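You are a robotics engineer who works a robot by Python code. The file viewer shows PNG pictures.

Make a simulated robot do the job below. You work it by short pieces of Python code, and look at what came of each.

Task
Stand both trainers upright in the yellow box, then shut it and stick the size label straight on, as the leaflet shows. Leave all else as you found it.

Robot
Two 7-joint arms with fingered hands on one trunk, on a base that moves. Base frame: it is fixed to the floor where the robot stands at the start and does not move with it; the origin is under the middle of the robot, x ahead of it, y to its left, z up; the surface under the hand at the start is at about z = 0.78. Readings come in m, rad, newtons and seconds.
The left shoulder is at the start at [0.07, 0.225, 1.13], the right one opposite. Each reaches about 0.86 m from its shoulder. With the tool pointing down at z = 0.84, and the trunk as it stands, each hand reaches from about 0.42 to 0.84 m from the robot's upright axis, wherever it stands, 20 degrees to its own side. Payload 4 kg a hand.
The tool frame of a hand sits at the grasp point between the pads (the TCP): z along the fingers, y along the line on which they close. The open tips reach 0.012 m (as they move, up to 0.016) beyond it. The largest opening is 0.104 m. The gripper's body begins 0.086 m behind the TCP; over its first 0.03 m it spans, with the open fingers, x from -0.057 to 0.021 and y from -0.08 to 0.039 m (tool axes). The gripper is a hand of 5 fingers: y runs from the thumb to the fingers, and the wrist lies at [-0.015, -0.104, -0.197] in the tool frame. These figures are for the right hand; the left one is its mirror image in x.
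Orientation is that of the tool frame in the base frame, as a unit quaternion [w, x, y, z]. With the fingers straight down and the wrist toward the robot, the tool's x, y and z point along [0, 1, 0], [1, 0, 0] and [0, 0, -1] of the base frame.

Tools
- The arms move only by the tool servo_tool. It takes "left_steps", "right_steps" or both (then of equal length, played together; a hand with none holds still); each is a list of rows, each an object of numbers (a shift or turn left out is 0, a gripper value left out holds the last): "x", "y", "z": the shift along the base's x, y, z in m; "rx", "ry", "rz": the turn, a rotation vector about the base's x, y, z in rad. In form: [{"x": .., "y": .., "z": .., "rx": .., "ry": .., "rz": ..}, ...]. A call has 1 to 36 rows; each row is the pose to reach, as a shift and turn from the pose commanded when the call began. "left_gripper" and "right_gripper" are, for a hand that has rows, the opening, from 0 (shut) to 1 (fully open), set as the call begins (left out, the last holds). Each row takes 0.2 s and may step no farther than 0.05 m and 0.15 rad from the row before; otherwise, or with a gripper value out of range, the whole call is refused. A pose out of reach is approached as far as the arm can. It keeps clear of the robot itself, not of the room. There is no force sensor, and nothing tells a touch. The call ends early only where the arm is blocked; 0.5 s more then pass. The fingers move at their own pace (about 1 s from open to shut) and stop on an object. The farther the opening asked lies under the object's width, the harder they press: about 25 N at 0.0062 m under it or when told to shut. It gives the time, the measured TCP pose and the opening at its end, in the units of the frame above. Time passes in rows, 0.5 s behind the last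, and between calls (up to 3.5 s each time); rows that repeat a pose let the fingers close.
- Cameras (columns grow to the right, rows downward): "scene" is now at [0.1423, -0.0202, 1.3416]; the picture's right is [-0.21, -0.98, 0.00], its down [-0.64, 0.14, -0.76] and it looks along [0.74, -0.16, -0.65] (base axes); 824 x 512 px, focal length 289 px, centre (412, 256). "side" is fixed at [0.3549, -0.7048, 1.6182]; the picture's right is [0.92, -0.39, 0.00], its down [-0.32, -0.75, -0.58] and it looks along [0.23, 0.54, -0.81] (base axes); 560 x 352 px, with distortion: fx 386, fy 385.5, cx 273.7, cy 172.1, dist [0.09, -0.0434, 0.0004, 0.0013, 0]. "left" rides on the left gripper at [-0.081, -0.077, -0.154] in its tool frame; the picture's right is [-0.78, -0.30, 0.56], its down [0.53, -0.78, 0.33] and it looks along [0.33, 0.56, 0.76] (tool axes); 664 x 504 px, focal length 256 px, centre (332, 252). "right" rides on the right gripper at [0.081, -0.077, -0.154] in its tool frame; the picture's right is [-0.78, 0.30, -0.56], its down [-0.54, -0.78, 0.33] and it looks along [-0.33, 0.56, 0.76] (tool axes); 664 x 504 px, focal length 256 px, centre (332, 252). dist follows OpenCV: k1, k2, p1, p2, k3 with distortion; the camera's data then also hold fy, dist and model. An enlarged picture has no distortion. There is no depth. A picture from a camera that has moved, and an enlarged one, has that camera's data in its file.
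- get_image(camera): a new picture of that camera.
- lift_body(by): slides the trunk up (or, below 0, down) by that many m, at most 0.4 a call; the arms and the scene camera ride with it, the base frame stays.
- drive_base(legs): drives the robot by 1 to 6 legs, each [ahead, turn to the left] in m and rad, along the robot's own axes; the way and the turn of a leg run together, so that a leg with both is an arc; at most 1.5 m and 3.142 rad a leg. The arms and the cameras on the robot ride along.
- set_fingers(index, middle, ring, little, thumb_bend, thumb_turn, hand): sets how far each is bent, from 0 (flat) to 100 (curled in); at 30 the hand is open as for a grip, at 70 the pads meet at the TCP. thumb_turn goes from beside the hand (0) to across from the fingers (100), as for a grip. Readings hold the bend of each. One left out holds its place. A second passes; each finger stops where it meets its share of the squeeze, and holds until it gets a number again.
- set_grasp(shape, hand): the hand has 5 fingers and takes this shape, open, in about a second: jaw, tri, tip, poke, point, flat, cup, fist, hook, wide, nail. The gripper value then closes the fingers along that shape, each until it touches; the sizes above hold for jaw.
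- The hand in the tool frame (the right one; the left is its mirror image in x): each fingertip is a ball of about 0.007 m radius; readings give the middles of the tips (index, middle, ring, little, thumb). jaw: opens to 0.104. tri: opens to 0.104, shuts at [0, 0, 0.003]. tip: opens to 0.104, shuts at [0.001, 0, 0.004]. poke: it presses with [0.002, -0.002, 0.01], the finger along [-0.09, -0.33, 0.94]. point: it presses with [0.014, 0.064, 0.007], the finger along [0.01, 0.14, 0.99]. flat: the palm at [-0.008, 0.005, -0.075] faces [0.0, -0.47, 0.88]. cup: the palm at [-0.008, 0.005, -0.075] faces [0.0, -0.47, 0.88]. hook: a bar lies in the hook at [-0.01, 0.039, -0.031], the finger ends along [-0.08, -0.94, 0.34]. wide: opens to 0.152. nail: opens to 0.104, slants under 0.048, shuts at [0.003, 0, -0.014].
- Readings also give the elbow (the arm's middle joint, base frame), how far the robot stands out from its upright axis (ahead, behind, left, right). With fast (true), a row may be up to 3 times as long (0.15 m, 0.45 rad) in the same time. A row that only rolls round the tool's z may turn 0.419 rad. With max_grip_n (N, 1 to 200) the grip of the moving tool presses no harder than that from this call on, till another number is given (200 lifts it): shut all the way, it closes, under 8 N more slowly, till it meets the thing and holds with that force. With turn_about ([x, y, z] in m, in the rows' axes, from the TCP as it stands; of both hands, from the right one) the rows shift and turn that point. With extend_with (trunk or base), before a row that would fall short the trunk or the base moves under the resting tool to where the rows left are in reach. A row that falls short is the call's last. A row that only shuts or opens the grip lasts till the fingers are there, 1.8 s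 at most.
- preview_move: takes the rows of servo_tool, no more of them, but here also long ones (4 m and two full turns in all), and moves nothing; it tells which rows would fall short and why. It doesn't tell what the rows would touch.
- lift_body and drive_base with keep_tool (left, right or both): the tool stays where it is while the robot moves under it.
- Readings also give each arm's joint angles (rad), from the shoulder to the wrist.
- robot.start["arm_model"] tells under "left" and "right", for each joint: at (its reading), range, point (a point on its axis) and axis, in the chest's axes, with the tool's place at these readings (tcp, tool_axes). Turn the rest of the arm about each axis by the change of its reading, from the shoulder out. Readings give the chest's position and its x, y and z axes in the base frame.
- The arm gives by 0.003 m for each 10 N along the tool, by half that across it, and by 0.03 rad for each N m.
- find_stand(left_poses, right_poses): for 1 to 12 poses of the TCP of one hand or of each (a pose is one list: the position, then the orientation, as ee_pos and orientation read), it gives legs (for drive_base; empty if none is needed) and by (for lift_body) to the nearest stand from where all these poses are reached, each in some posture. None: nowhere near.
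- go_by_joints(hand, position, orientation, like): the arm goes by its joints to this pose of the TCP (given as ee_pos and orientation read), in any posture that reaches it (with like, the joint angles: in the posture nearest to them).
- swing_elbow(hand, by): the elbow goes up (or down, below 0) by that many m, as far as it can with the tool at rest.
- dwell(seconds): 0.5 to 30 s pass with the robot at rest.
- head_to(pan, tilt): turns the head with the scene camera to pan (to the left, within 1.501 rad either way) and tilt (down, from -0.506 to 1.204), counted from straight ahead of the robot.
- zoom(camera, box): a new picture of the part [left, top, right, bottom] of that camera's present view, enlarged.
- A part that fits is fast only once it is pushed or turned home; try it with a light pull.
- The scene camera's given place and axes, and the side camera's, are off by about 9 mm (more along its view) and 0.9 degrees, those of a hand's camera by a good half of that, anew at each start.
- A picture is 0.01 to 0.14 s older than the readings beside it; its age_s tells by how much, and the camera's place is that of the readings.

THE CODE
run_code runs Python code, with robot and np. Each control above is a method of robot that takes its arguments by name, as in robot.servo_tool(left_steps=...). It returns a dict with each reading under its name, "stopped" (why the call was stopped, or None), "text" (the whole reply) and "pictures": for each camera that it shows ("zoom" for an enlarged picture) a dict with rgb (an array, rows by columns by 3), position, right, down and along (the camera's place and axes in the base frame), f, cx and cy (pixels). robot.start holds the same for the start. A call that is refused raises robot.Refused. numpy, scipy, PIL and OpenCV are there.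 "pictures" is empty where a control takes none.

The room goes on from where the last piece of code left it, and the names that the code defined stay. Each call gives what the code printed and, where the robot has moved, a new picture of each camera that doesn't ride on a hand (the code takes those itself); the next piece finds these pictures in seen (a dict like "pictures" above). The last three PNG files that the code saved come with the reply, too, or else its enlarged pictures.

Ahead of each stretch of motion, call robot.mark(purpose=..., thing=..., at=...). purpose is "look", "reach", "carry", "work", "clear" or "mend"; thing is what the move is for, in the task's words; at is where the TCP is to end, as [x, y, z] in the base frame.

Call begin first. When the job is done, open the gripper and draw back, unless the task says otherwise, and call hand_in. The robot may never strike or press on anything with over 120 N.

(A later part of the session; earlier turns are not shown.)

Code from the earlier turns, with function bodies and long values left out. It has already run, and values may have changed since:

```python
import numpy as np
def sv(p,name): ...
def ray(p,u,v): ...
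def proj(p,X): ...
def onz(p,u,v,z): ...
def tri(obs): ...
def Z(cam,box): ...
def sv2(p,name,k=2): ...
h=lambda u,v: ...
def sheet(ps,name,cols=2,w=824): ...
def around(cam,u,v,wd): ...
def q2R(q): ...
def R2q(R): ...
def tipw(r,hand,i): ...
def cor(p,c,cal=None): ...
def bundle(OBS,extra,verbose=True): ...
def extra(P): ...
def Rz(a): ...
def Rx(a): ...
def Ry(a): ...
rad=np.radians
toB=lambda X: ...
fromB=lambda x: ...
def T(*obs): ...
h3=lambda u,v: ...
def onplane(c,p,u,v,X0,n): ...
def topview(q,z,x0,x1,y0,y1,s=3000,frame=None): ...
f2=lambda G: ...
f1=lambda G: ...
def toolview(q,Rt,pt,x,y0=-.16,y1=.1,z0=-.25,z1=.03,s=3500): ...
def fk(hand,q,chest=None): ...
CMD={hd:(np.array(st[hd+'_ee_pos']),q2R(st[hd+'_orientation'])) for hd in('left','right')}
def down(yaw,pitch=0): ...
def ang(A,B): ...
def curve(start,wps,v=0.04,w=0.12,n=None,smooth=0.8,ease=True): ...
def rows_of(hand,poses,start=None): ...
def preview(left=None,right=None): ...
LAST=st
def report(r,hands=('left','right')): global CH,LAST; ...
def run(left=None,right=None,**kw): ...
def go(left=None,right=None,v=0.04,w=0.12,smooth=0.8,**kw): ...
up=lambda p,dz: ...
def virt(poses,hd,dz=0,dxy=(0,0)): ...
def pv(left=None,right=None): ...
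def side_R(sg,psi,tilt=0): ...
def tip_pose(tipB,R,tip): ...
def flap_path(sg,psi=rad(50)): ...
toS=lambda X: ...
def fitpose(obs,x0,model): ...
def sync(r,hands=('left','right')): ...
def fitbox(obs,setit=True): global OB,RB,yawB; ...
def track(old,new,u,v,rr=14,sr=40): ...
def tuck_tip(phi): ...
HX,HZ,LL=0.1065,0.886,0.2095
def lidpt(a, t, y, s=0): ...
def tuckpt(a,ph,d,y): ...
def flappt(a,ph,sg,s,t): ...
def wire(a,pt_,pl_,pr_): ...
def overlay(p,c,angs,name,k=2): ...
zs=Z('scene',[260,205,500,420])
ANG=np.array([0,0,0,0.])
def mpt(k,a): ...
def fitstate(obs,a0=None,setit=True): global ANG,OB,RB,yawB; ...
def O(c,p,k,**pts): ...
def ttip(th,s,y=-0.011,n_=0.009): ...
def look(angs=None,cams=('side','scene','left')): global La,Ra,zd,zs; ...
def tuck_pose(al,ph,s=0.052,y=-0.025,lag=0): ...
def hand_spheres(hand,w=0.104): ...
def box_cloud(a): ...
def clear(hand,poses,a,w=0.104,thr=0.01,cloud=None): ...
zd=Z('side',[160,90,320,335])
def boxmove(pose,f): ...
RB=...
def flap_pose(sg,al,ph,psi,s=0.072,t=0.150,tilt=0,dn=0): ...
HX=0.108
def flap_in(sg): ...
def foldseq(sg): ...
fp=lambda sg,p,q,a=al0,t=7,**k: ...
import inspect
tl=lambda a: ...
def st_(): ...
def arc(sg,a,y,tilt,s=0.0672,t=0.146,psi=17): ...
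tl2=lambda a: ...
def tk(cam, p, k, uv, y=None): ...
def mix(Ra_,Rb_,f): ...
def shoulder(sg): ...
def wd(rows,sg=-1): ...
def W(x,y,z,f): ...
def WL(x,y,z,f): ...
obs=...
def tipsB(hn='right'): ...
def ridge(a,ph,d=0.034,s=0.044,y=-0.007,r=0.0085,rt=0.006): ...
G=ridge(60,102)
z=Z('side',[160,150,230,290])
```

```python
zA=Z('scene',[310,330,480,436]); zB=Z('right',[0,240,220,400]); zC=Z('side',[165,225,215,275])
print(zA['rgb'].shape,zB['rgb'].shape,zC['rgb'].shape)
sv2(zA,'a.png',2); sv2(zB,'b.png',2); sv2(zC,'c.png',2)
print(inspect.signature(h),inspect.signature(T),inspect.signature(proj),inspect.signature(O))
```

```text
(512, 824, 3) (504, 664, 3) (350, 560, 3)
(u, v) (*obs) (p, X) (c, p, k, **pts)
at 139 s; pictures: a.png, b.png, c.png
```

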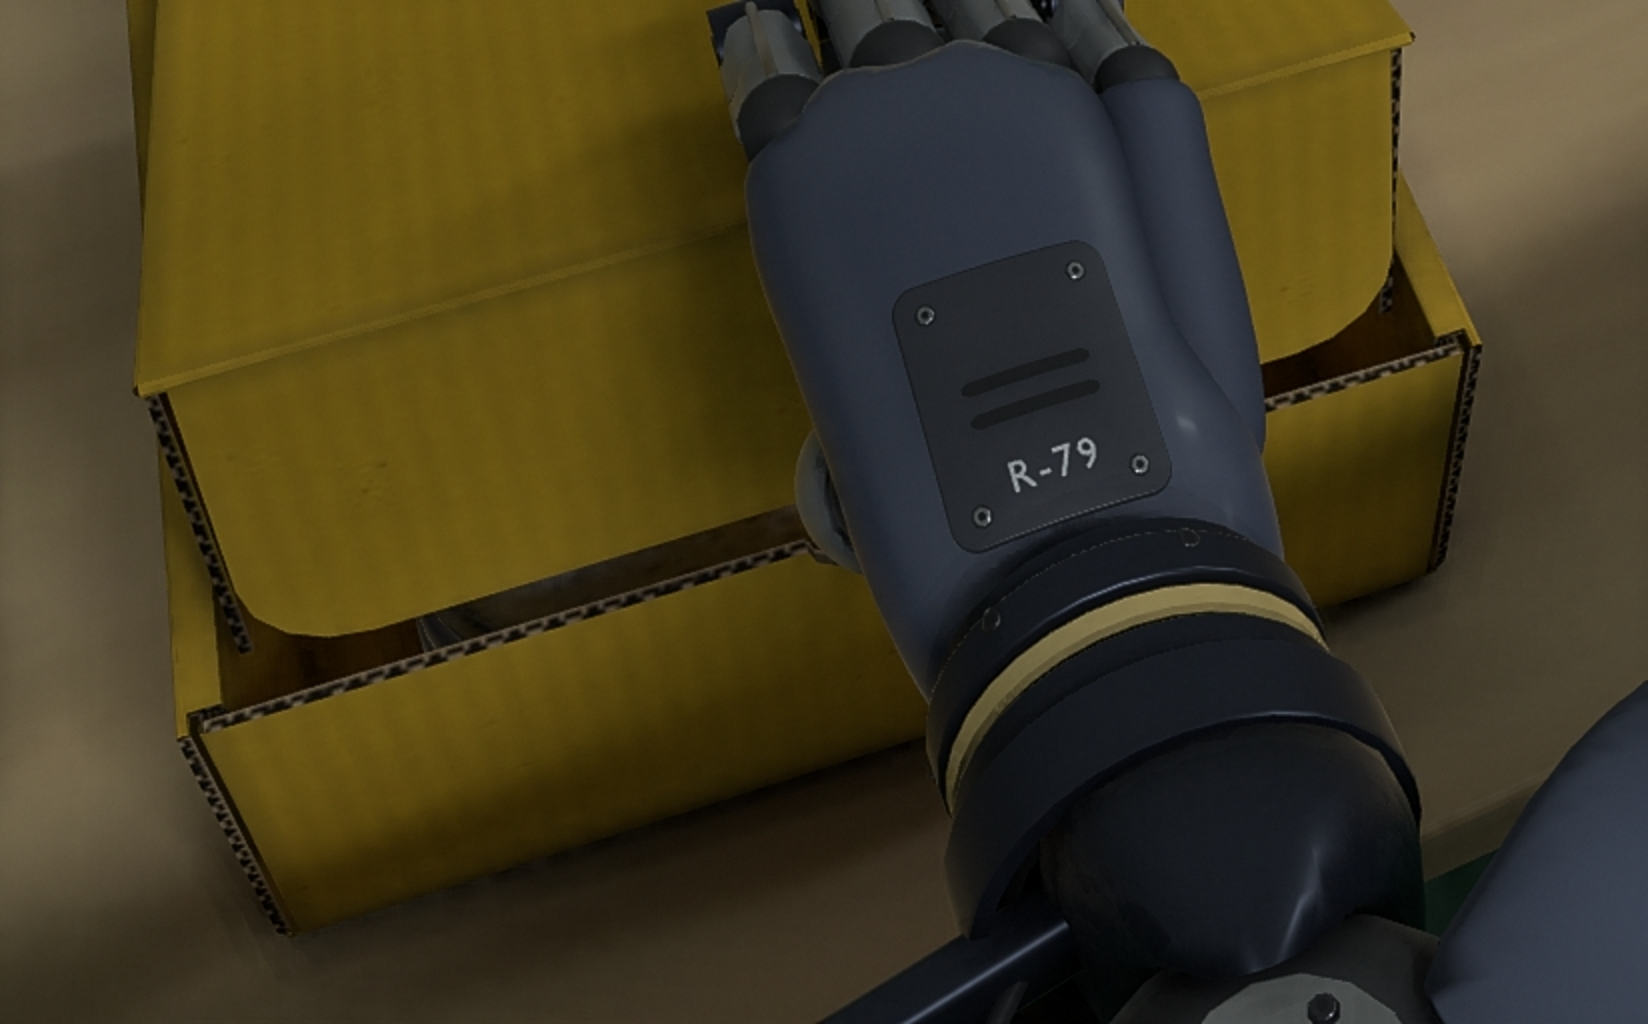

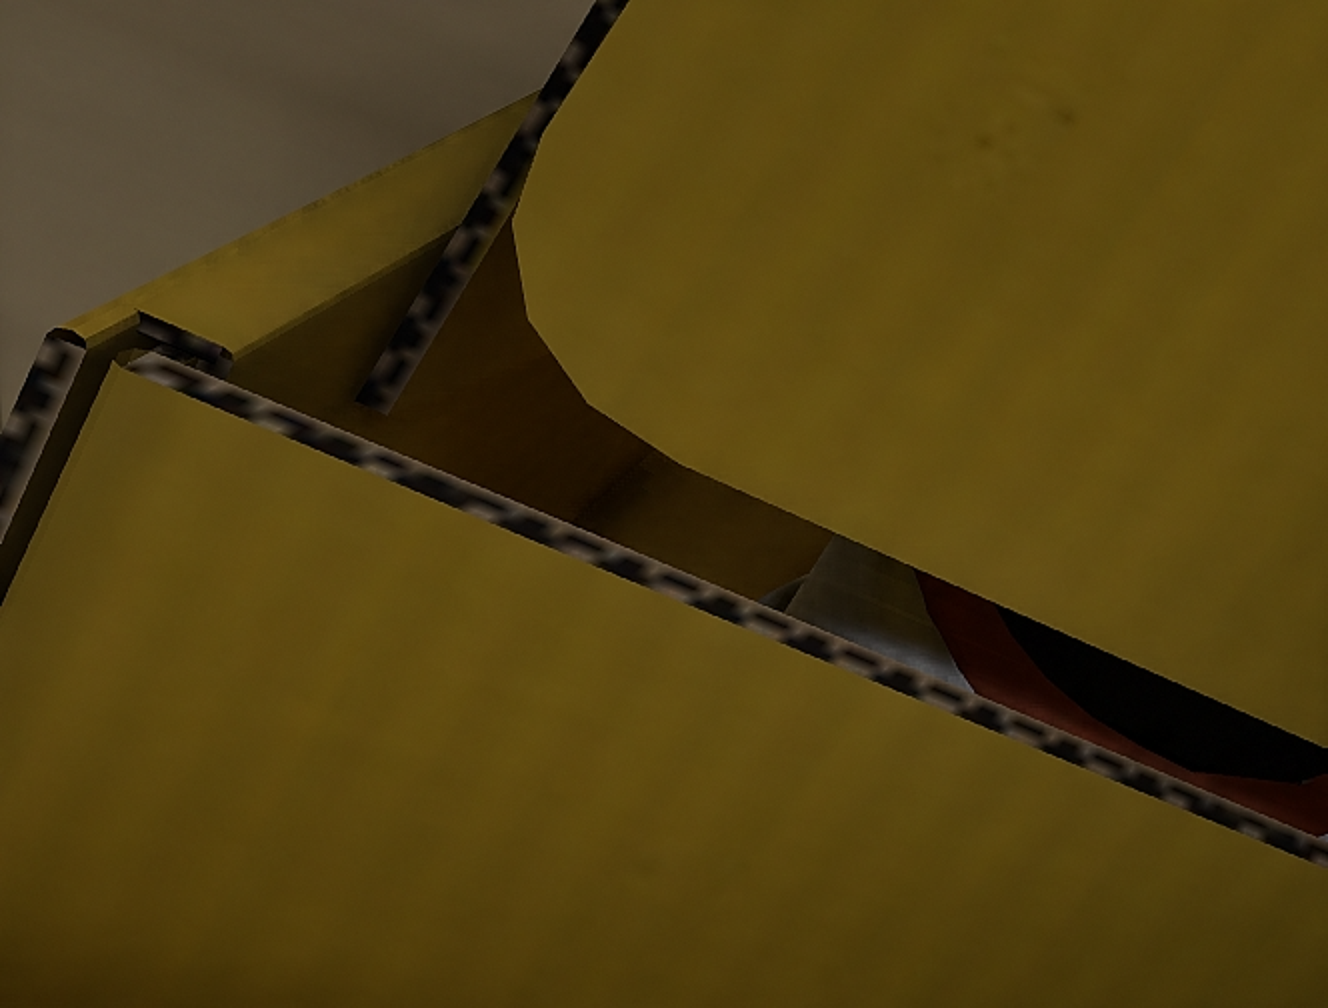

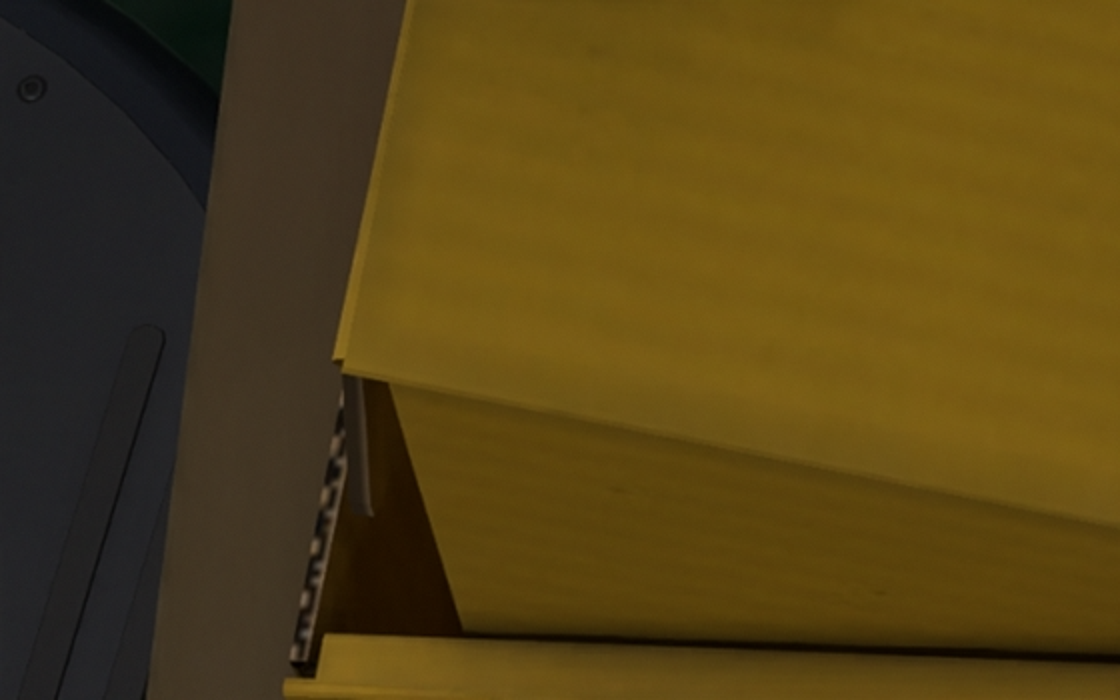

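```python
for nm,ub,ua in (('tuck1',(683,463),(330,637)),('tuck2',(588,405),(288,631)),('wall outer L',(128,366),(204,733)),('wall inner L',(150,349),(203,720))):
    X=T(('right',zB,*h(*ub)),('scene',zA,*h(*ua))); 
    print(nm,X if isinstance(X,tuple) else toB(X), toB(X[0]) if isinstance(X,tuple) else '')
```

```text
tuck1 (array([ 0.3956, -0.1558,  0.8863]), array([3.5, 3.5])) [-0.0925  0.1012  0.8863]
tuck2 (array([ 0.4051, -0.1497,  0.8818]), array([2.4, 2.4])) [-0.0866  0.1107  0.8818]
wall outer L (array([ 0.3963, -0.1243,  0.8874]), array([0.7, 0.7])) [-0.1053  0.13    0.8874]
wall inner L (array([ 0.3985, -0.1251,  0.8874]), array([0.9, 0.9])) [-0.103   0.1302  0.8874]
at 139 s; pictures: none, as the robot has not moved
```

```python
def rayB(c,p,u,v):
    q=cor(p,c); out=ray(q,u,v)
    d=out[1] if isinstance(out,tuple) else out
    return toB(np.array(q['position'])), RB.T@d
def edge_xz(*obs,y=0.08):
    A=[];b_=[]
    for c,p,(u1,v1),(u2,v2) in obs:
        o,d1=rayB(c,p,*h(u1,v1)); o,d2=rayB(c,p,*h(u2,v2)); n=np.cross(d1,d2); n/=np.linalg.norm(n)
        A.append([n[0],n[2]]); b_.append(n@o-n[1]*y)
    return np.linalg.lstsq(np.array(A),np.array(b_),rcond=None)[0]
print('tuck',edge_xz(('right',zB,(683,463),(1320,745)),('scene',zA,(400,622),(790,505))))
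print('wall in',edge_xz(('right',zB,(230,383),(1320,835)),('scene',zA,(420,653),(800,538))))
print('wall out',edge_xz(('right',zB,(230,410),(1320,865)),('scene',zA,(420,667),(800,552))))
```

```text
tuck [-0.097   0.8916]
wall in [-0.1005  0.8842]
wall out [-0.1032  0.884 ]
at 139 s; pictures: none, as the robot has not moved
```

```python
G=ridge(73.5,108.5)
robot.mark(purpose='work',thing='lid and front flap of the yellow box',at=[float(v) for v in G[0][0]])
r=go(right=[ridge(a,ph)[0] for a,ph in ((68,108.5),(70.5,108.5),(73.5,108.5))],v=0.008,w=0.05)
ANG[0]=rad(73.5)
tipsB()
look([73.5,104,89,89],cams=('side','right'))
zA=Z('scene',[310,330,480,436]); sv2(zA,'c.png',2)
```

```text
t 140.1 stopped None chest [0.0, 0.0, 1.2316]
right [ 0.3596 -0.2589  0.9274] box [-0.0814 -0.0075  0.9274] err mm [-1.2  0.1  2.2] ang 0.006 w 0.0413 q [0.934, 0.522, -1.957, 2.196, -0.733, -1.766, 1.758] elb [0.0789, -0.475, 1.049]
right 0 [-0.0592 -0.0017  0.9455] d from crease 0.0323 inward -0.0095
right 1 [-0.0598 -0.0183  0.945 ] d from crease 0.0318 inward -0.0089
right 2 [-0.0625 -0.0345  0.9473] d from crease 0.0286 inward -0.0104
right 3 [-0.073  -0.0493  0.9552] d from crease 0.0163 inward -0.015
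right 4 [-0.0999 -0.007   0.903 ] d from crease 0.0054 inward 0.0427
at 140 s; pictures: scene, side, a.png, b.png, c.png
```

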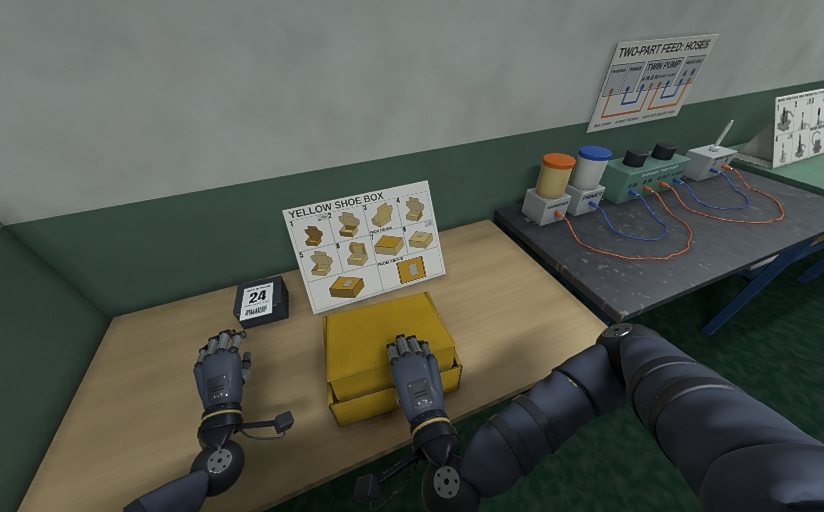

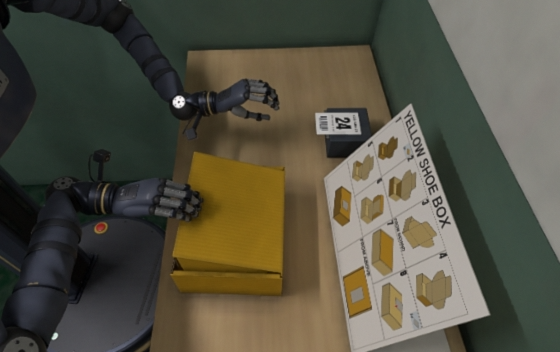

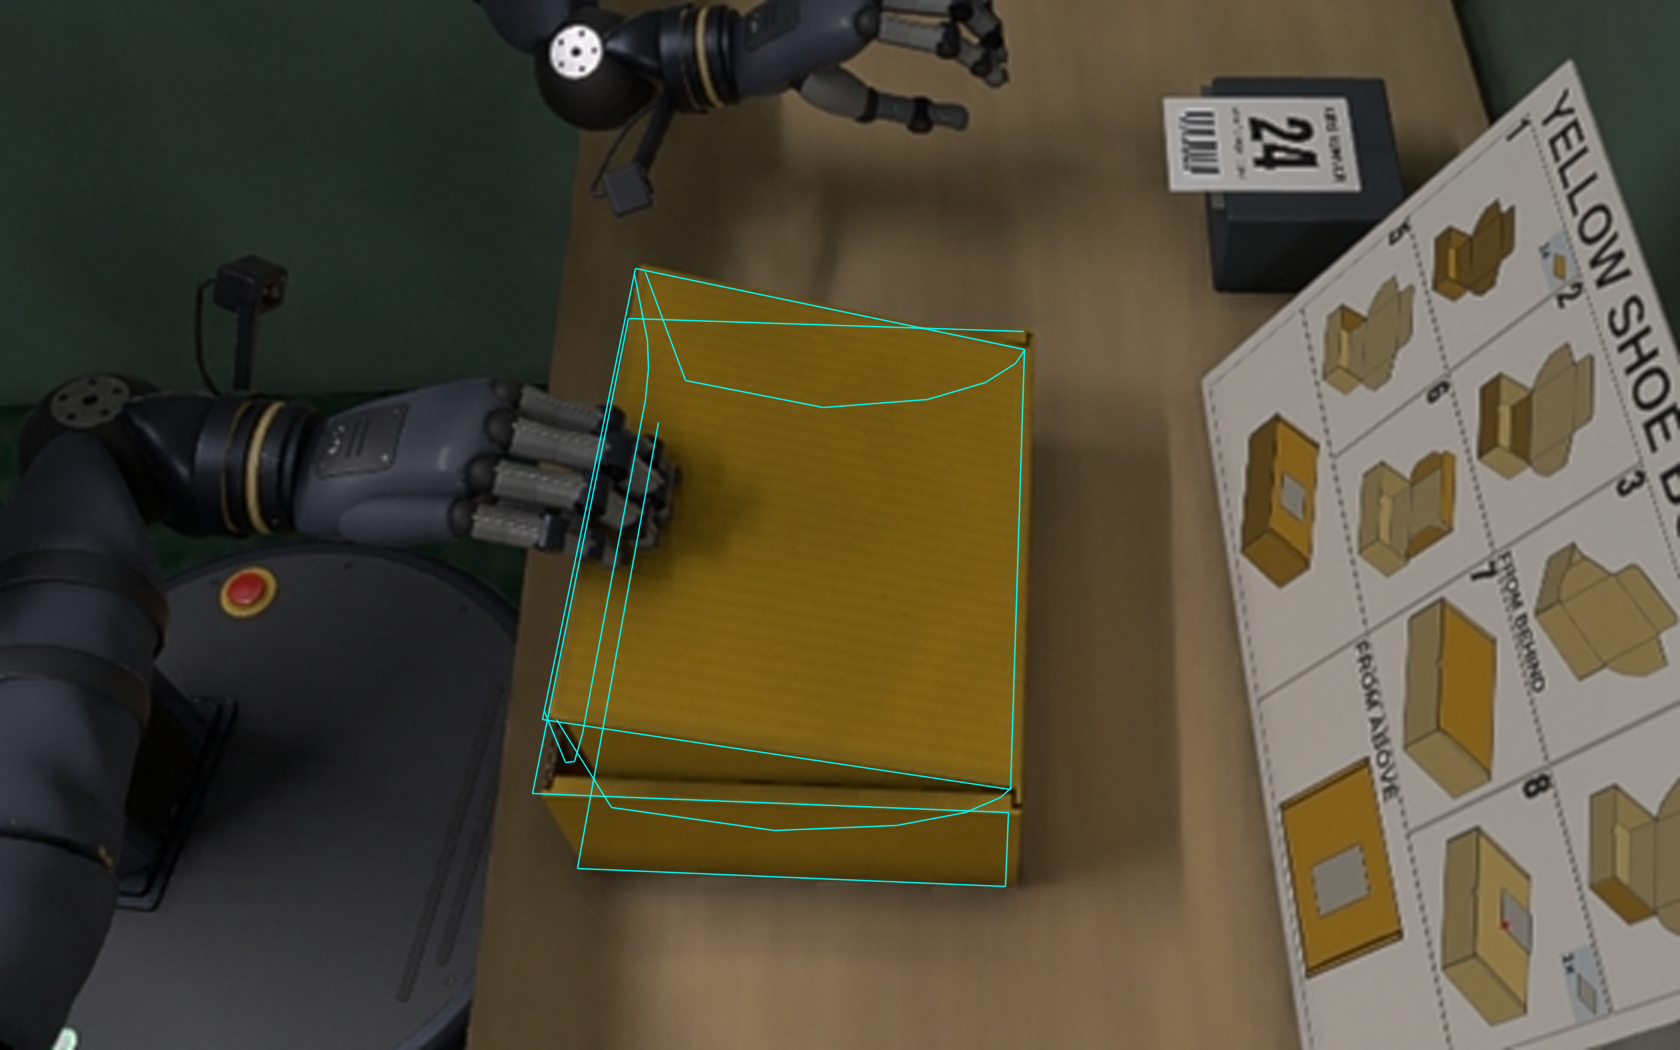

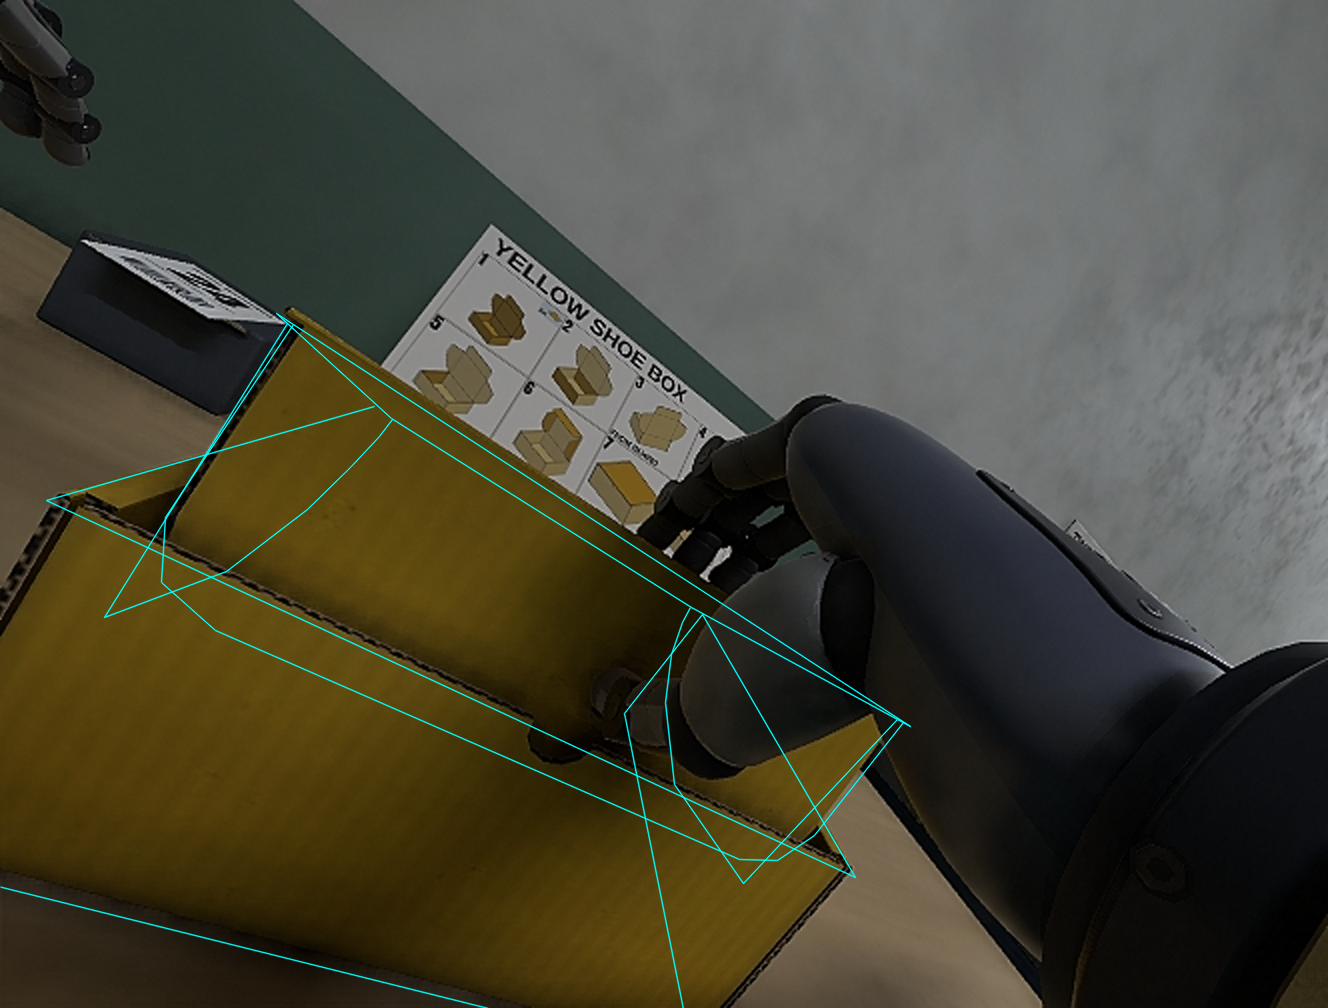

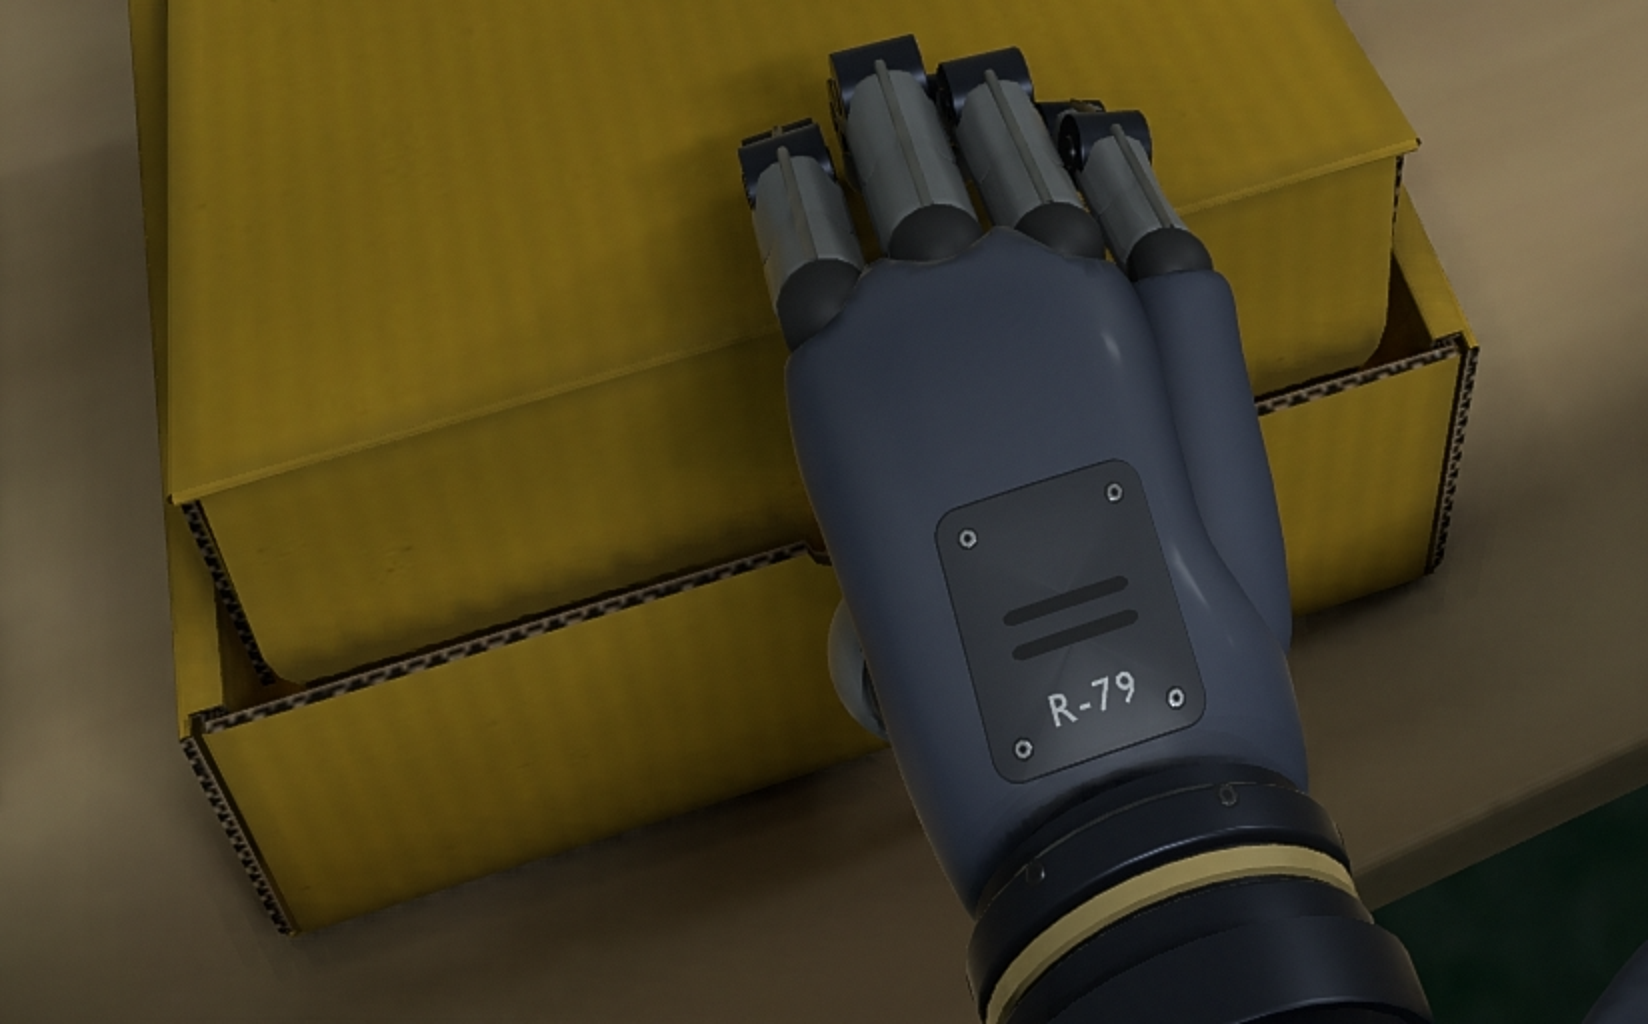

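```python
obs=O('side',zd,3,FRo=(541,792),FRB=(583,870),lidL=(641,266),lidR=(549,716))+O('scene',zA,2,FLo=(180,738),FRo=(1478,346),FRB=(1436,572),lidL=(170,497),lidR=(1419,143))
fitstate(obs,[73,104,89,89]); tipsB()
tipM=np.array(LAST['right_fingertips'][1]); print(tipM)
pm=toB(CMD['right'][0]+CMD['right'][1]@tipM); print(pm)
d=np.array([pm[0]-HX,pm[2]-HZ]); a=ANG[0]; tF=d@np.array([-np.sin(a),np.cos(a)]); print(tF)
def pressp(a,pitch,out=0.0075):
    a=rad(a); R=RB@down(0,rad(pitch))
    p=np.array([HX-tF*np.sin(a)+out*np.cos(a),pm[1],HZ+tF*np.cos(a)+out*np.sin(a)])
    return (fromB(p)-R@tipM,R)
wr=[pressp(74.5,39),pressp(77,30),pressp(81,23),pressp(86,20),pressp(90.8,20)]
rows=curve(CMD['right'],wr,v=0.012,w=0.1)
for p,R in rows: print(toB(p+R@tipM),toB(p+R@np.array(LAST['right_fingertips'][4])))
print(pv(None,rows)['text'][:100])
```

```text
res [ 0.4 -0.1 -1.3  0.7 -1.3 -0.1 -0.8 -0.9 -0.  -1.3 -0.  -0.7 -0.7 -0.4  0.7 -0.2 -0.6  0.2]
shift [0.0039 0.     0.    ] OB [ 0.4401 -0.2883] yaw -25.28 lid,tuck,L,R [ 73.1 104.   89.   89. ]
right 0 [-0.0631 -0.0019  0.9455] d from crease 0.0285 inward -0.0073
right 1 [-0.0637 -0.0185  0.945 ] d from crease 0.0281 inward -0.0067
right 2 [-0.0663 -0.0347  0.9473] d from crease 0.0249 inward -0.0081
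right 3 [-0.0768 -0.0496  0.9552] d from crease 0.0126 inward -0.0126
right 4 [-0.1037 -0.0073  0.903 ] d from crease 0.0019 inward 0.0451
[-0.0109  0.0276  0.0039]
[-0.0626 -0.0181  0.9428]
0.17970527337272882
[-0.0626 -0.0181  0.9426] [-0.1034 -0.0067  0.9013]
[-0.063  -0.0181  0.9417] [-0.1071 -0.0066  0.904 ]
[-0.0638 -0.0181  0.9388] [-0.1112 -0.0066  0.9053]
[-0.0652 -0.0181  0.934 ] [-0.1155 -0.0066  0.905 ]
[-0.0672 -0.0181  0.9258] [-0.1199 -0.0066  0.9016]
[-0.0693 -0.0181  0.9151] [-0.1235 -0.0066  0.8943]
[-0.0709 -0.0181  0.9035] [-0.1256 -0.0066  0.8843]
[-0.0716 -0.0181  0.8933] [-0.1264 -0.0066  0.8742]
[-0.0718 -0.0181  0.891 ] [-0.1266 -0.0066  0.8719]
    every row is in reach
every row is in reach
right fingertips at the last pose, as now bent (base frame): [[0.376, -0.26, 0
at 140 s; pictures: scene, side
```

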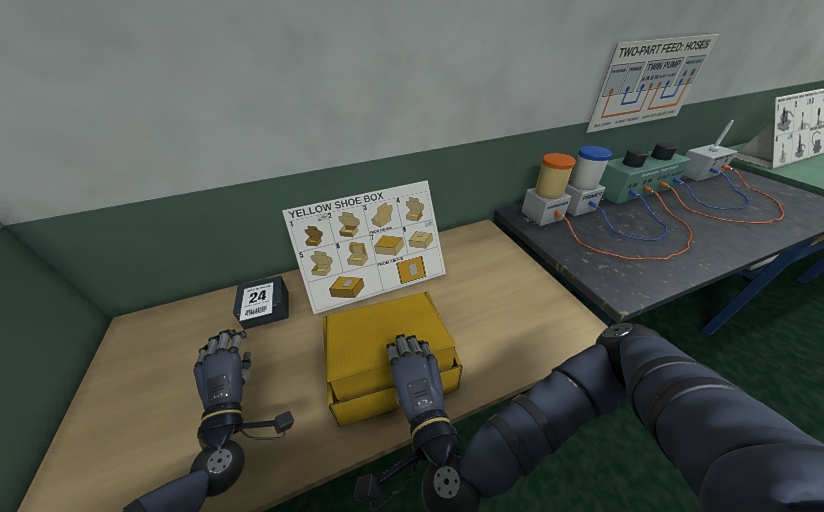

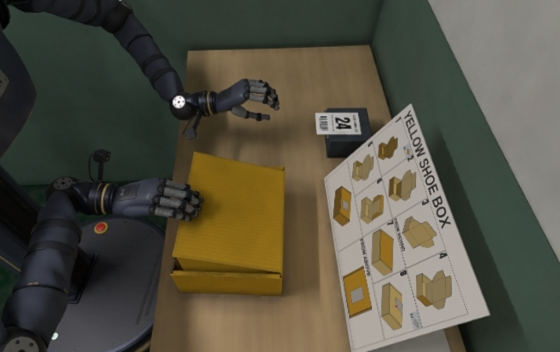

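```python
def pressp(a,pitch,out=0.0075):
    t=tF-0.007*rad((48-pitch)+(a-73.5))
    a=rad(a); R=RB@down(0,rad(pitch))
    p=np.array([HX-t*np.sin(a)+out*np.cos(a),pm[1],HZ+t*np.cos(a)+out*np.sin(a)])
    return (fromB(p)-R@tipM,R)
wr=[pressp(74.5,39),pressp(77,30),pressp(81,22),pressp(86,18),pressp(90.6,18)]
robot.mark(purpose='work',thing='lid of the yellow box',at=[float(v) for v in wr[-1][0]])
r=go(right=wr,v=0.012,w=0.1)
ANG[0]=rad(90); tipsB()
look([90,90,89,89],cams=('side','right'))
zA=Z('scene',[300,280,500,436]); sv2(zA,'c.png',2)
```

```text
t 142.4 stopped None chest [0.0002, 0.0001, 1.2319]
right [ 0.3533 -0.2565  0.8875] box [-0.0921 -0.0083  0.8875] err mm [ 0.8 -1.6  0.6] ang 0.004 w 0.043 q [0.976, 0.562, -1.721, 2.236, -0.072, -1.613, 1.646] elb [0.0813, -0.4847, 1.0684]
right 0 [-0.0636 -0.0023  0.8928] d from crease 0.0379 inward -0.0068
right 1 [-0.0655 -0.0188  0.8926] d from crease 0.036 inward -0.0066
right 2 [-0.0657 -0.0353  0.8955] d from crease 0.0358 inward -0.0095
right 3 [-0.071  -0.0502  0.9074] d from crease 0.0305 inward -0.0214
right 4 [-0.12   -0.0078  0.8752] d from crease -0.0185 inward 0.0108
at 142 s; pictures: scene, side, a.png, b.png, c.png
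```

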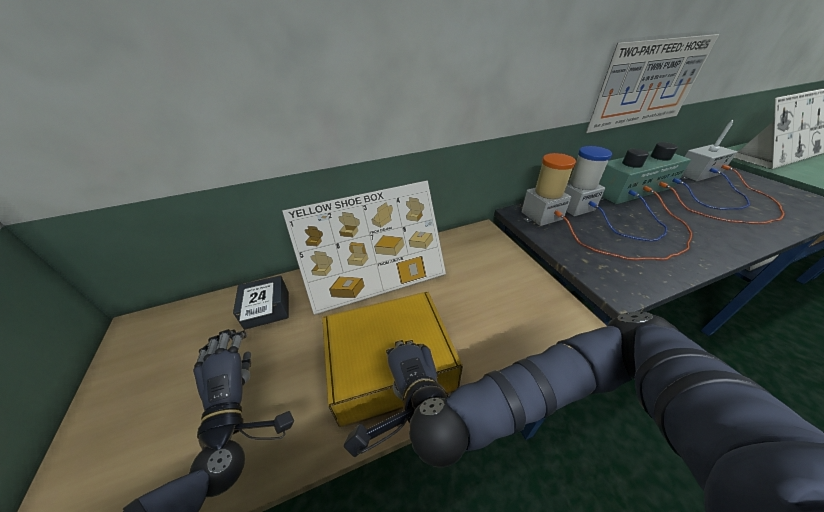

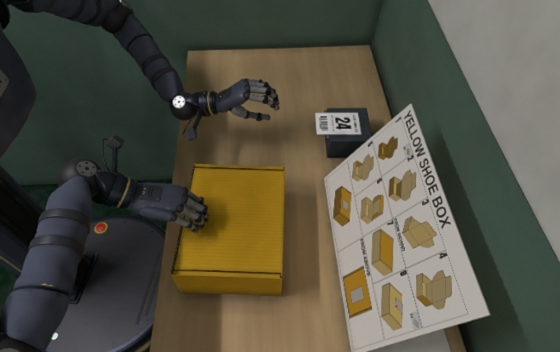

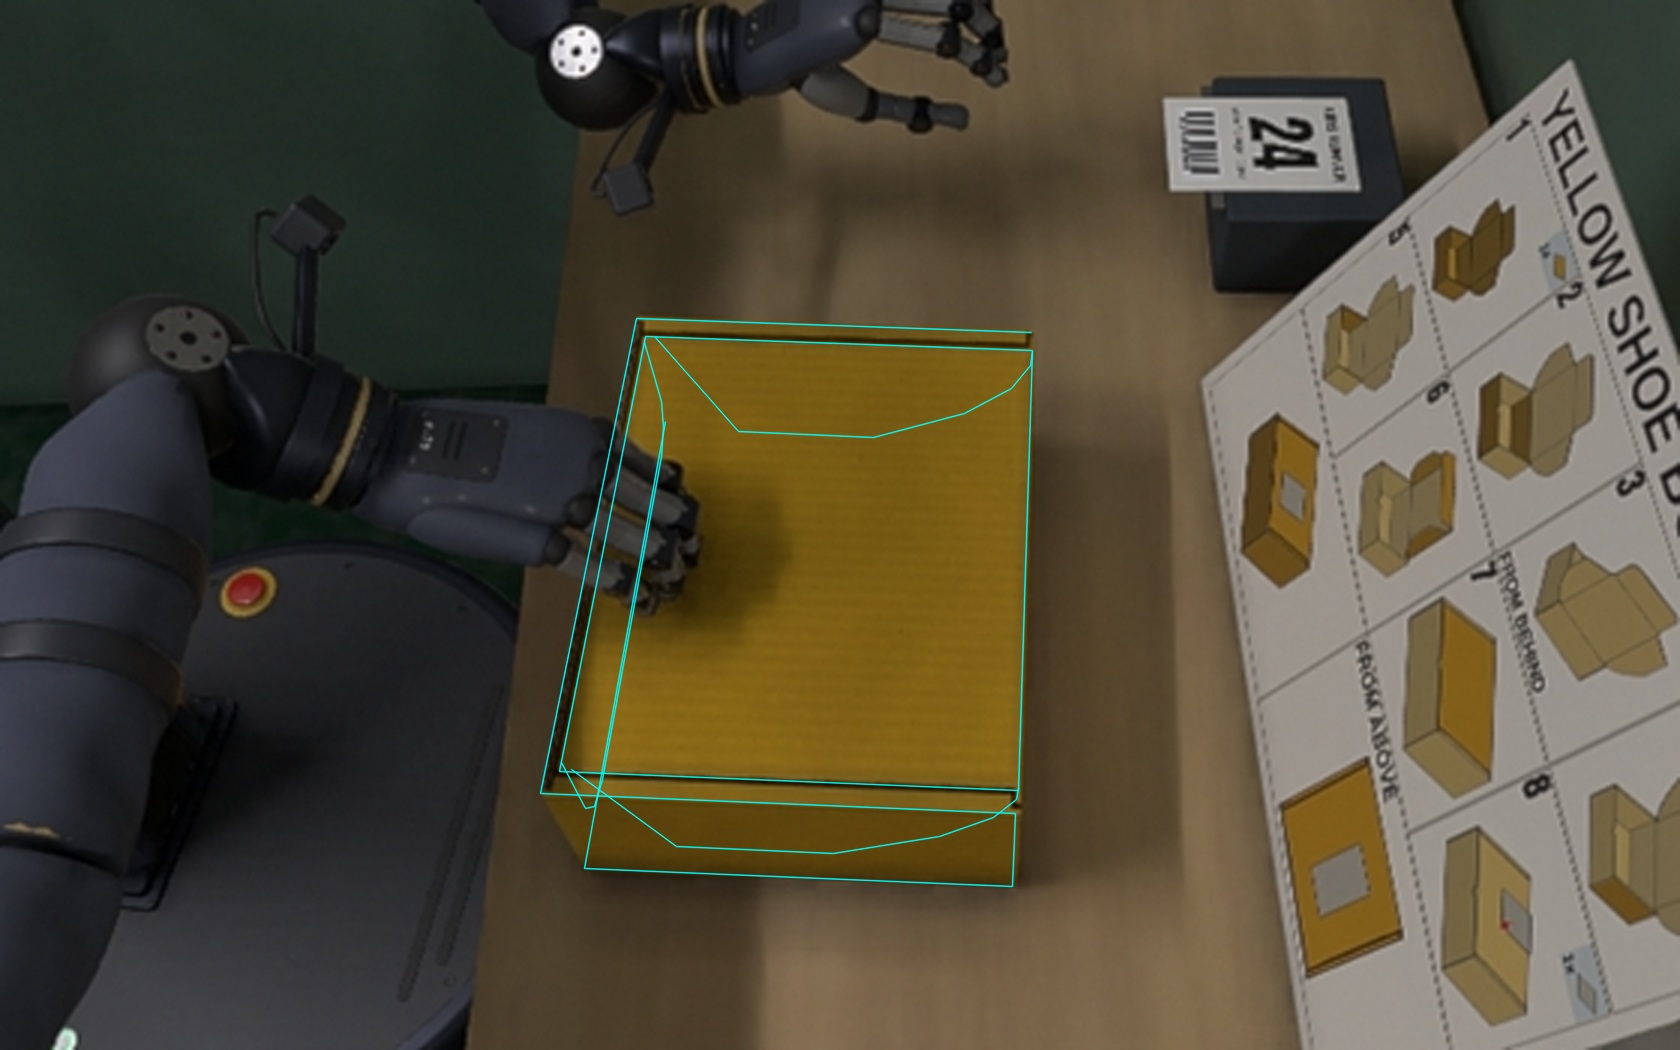

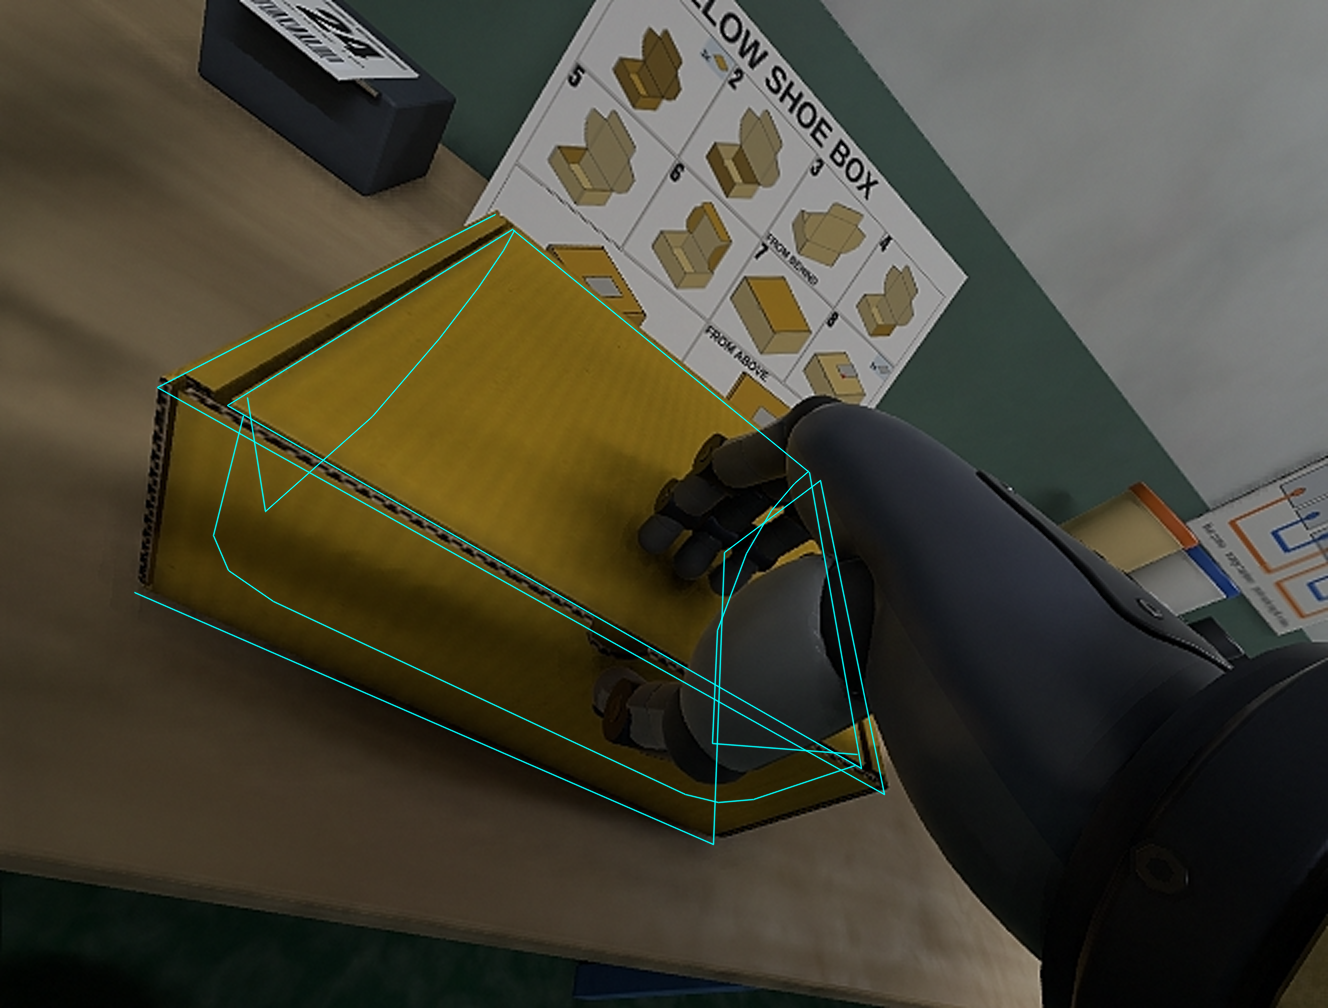

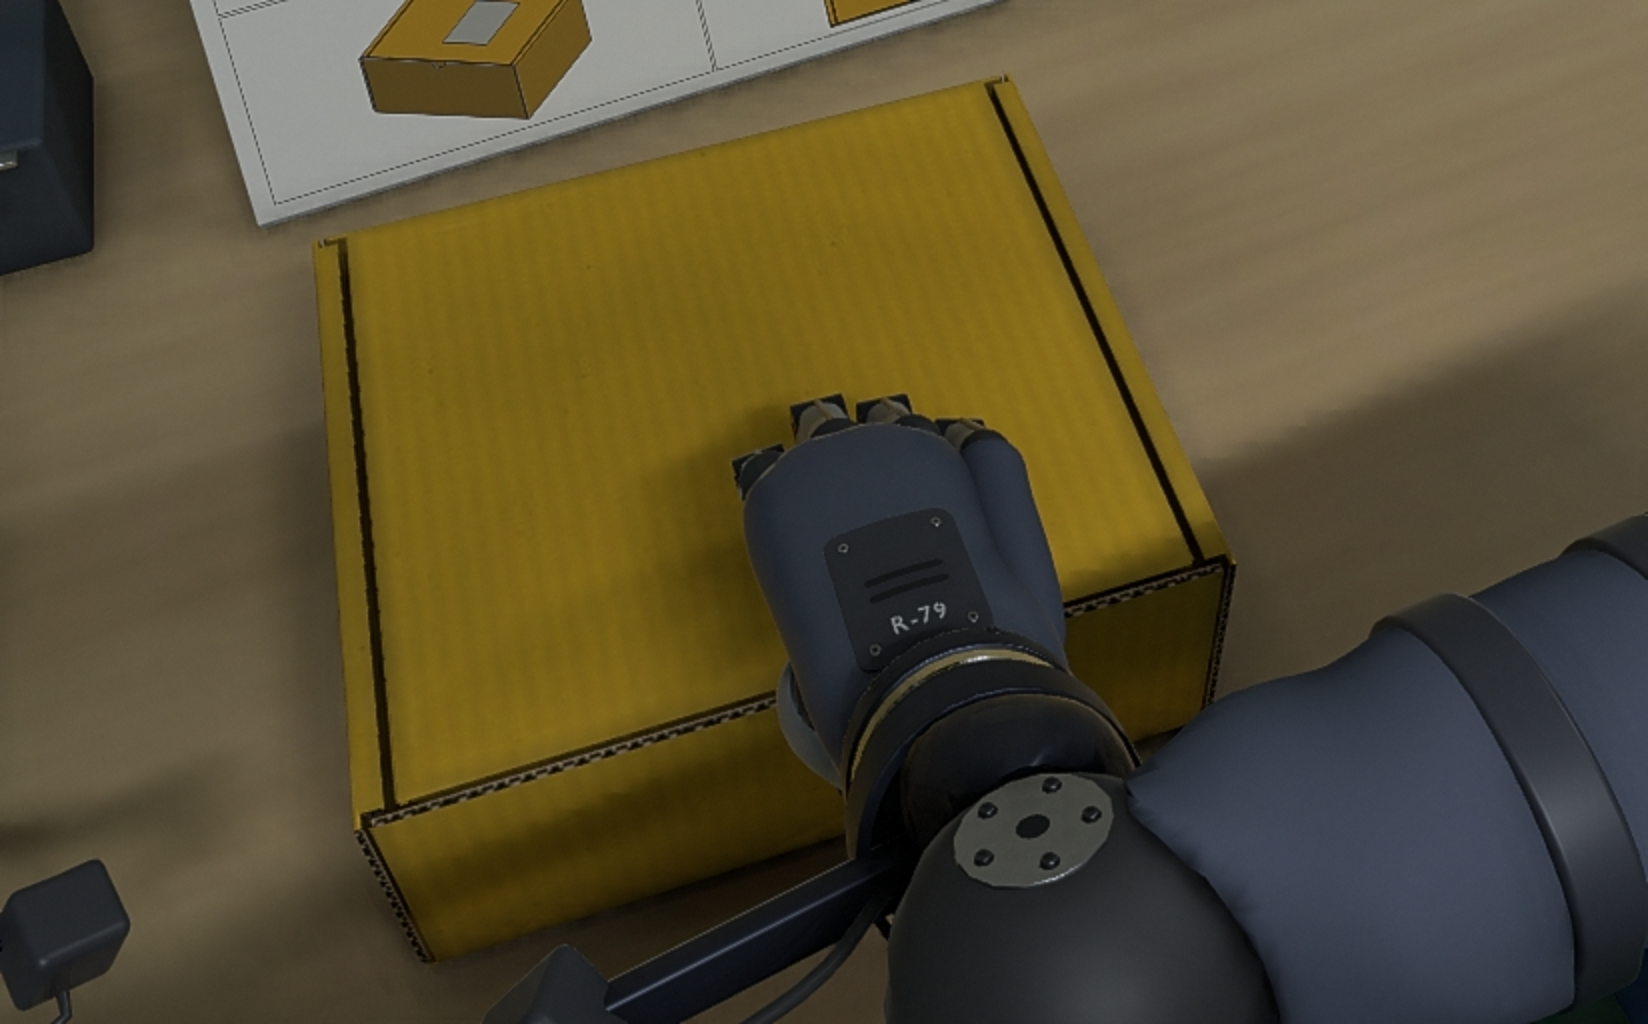

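```python
p,R=CMD['right']
robot.mark(purpose='clear',thing='lid of the yellow box',at=[float(v) for v in p+[0,0,0.035]])
r=go(right=[(p+[0,0,0.035],R)],v=0.012)
look([90,90,89,89],cams=('side','right'))
zA=Z('scene',[300,280,500,436]); sv2(zA,'c.png',2)
```

```text
t 143.9 stopped None chest [0.0004, -0.0001, 1.2319]
right [ 0.3504 -0.2561  0.9226] box [-0.0949 -0.0091  0.9226] err mm [-2.1 -1.2  0.7] ang 0.004 w 0.0428 q [1.011, 0.562, -1.655, 2.311, 0.003, -1.682, 1.599] elb [0.0843, -0.4896, 1.0765]
at 144 s; pictures: scene, side, a.png, b.png, c.png
```

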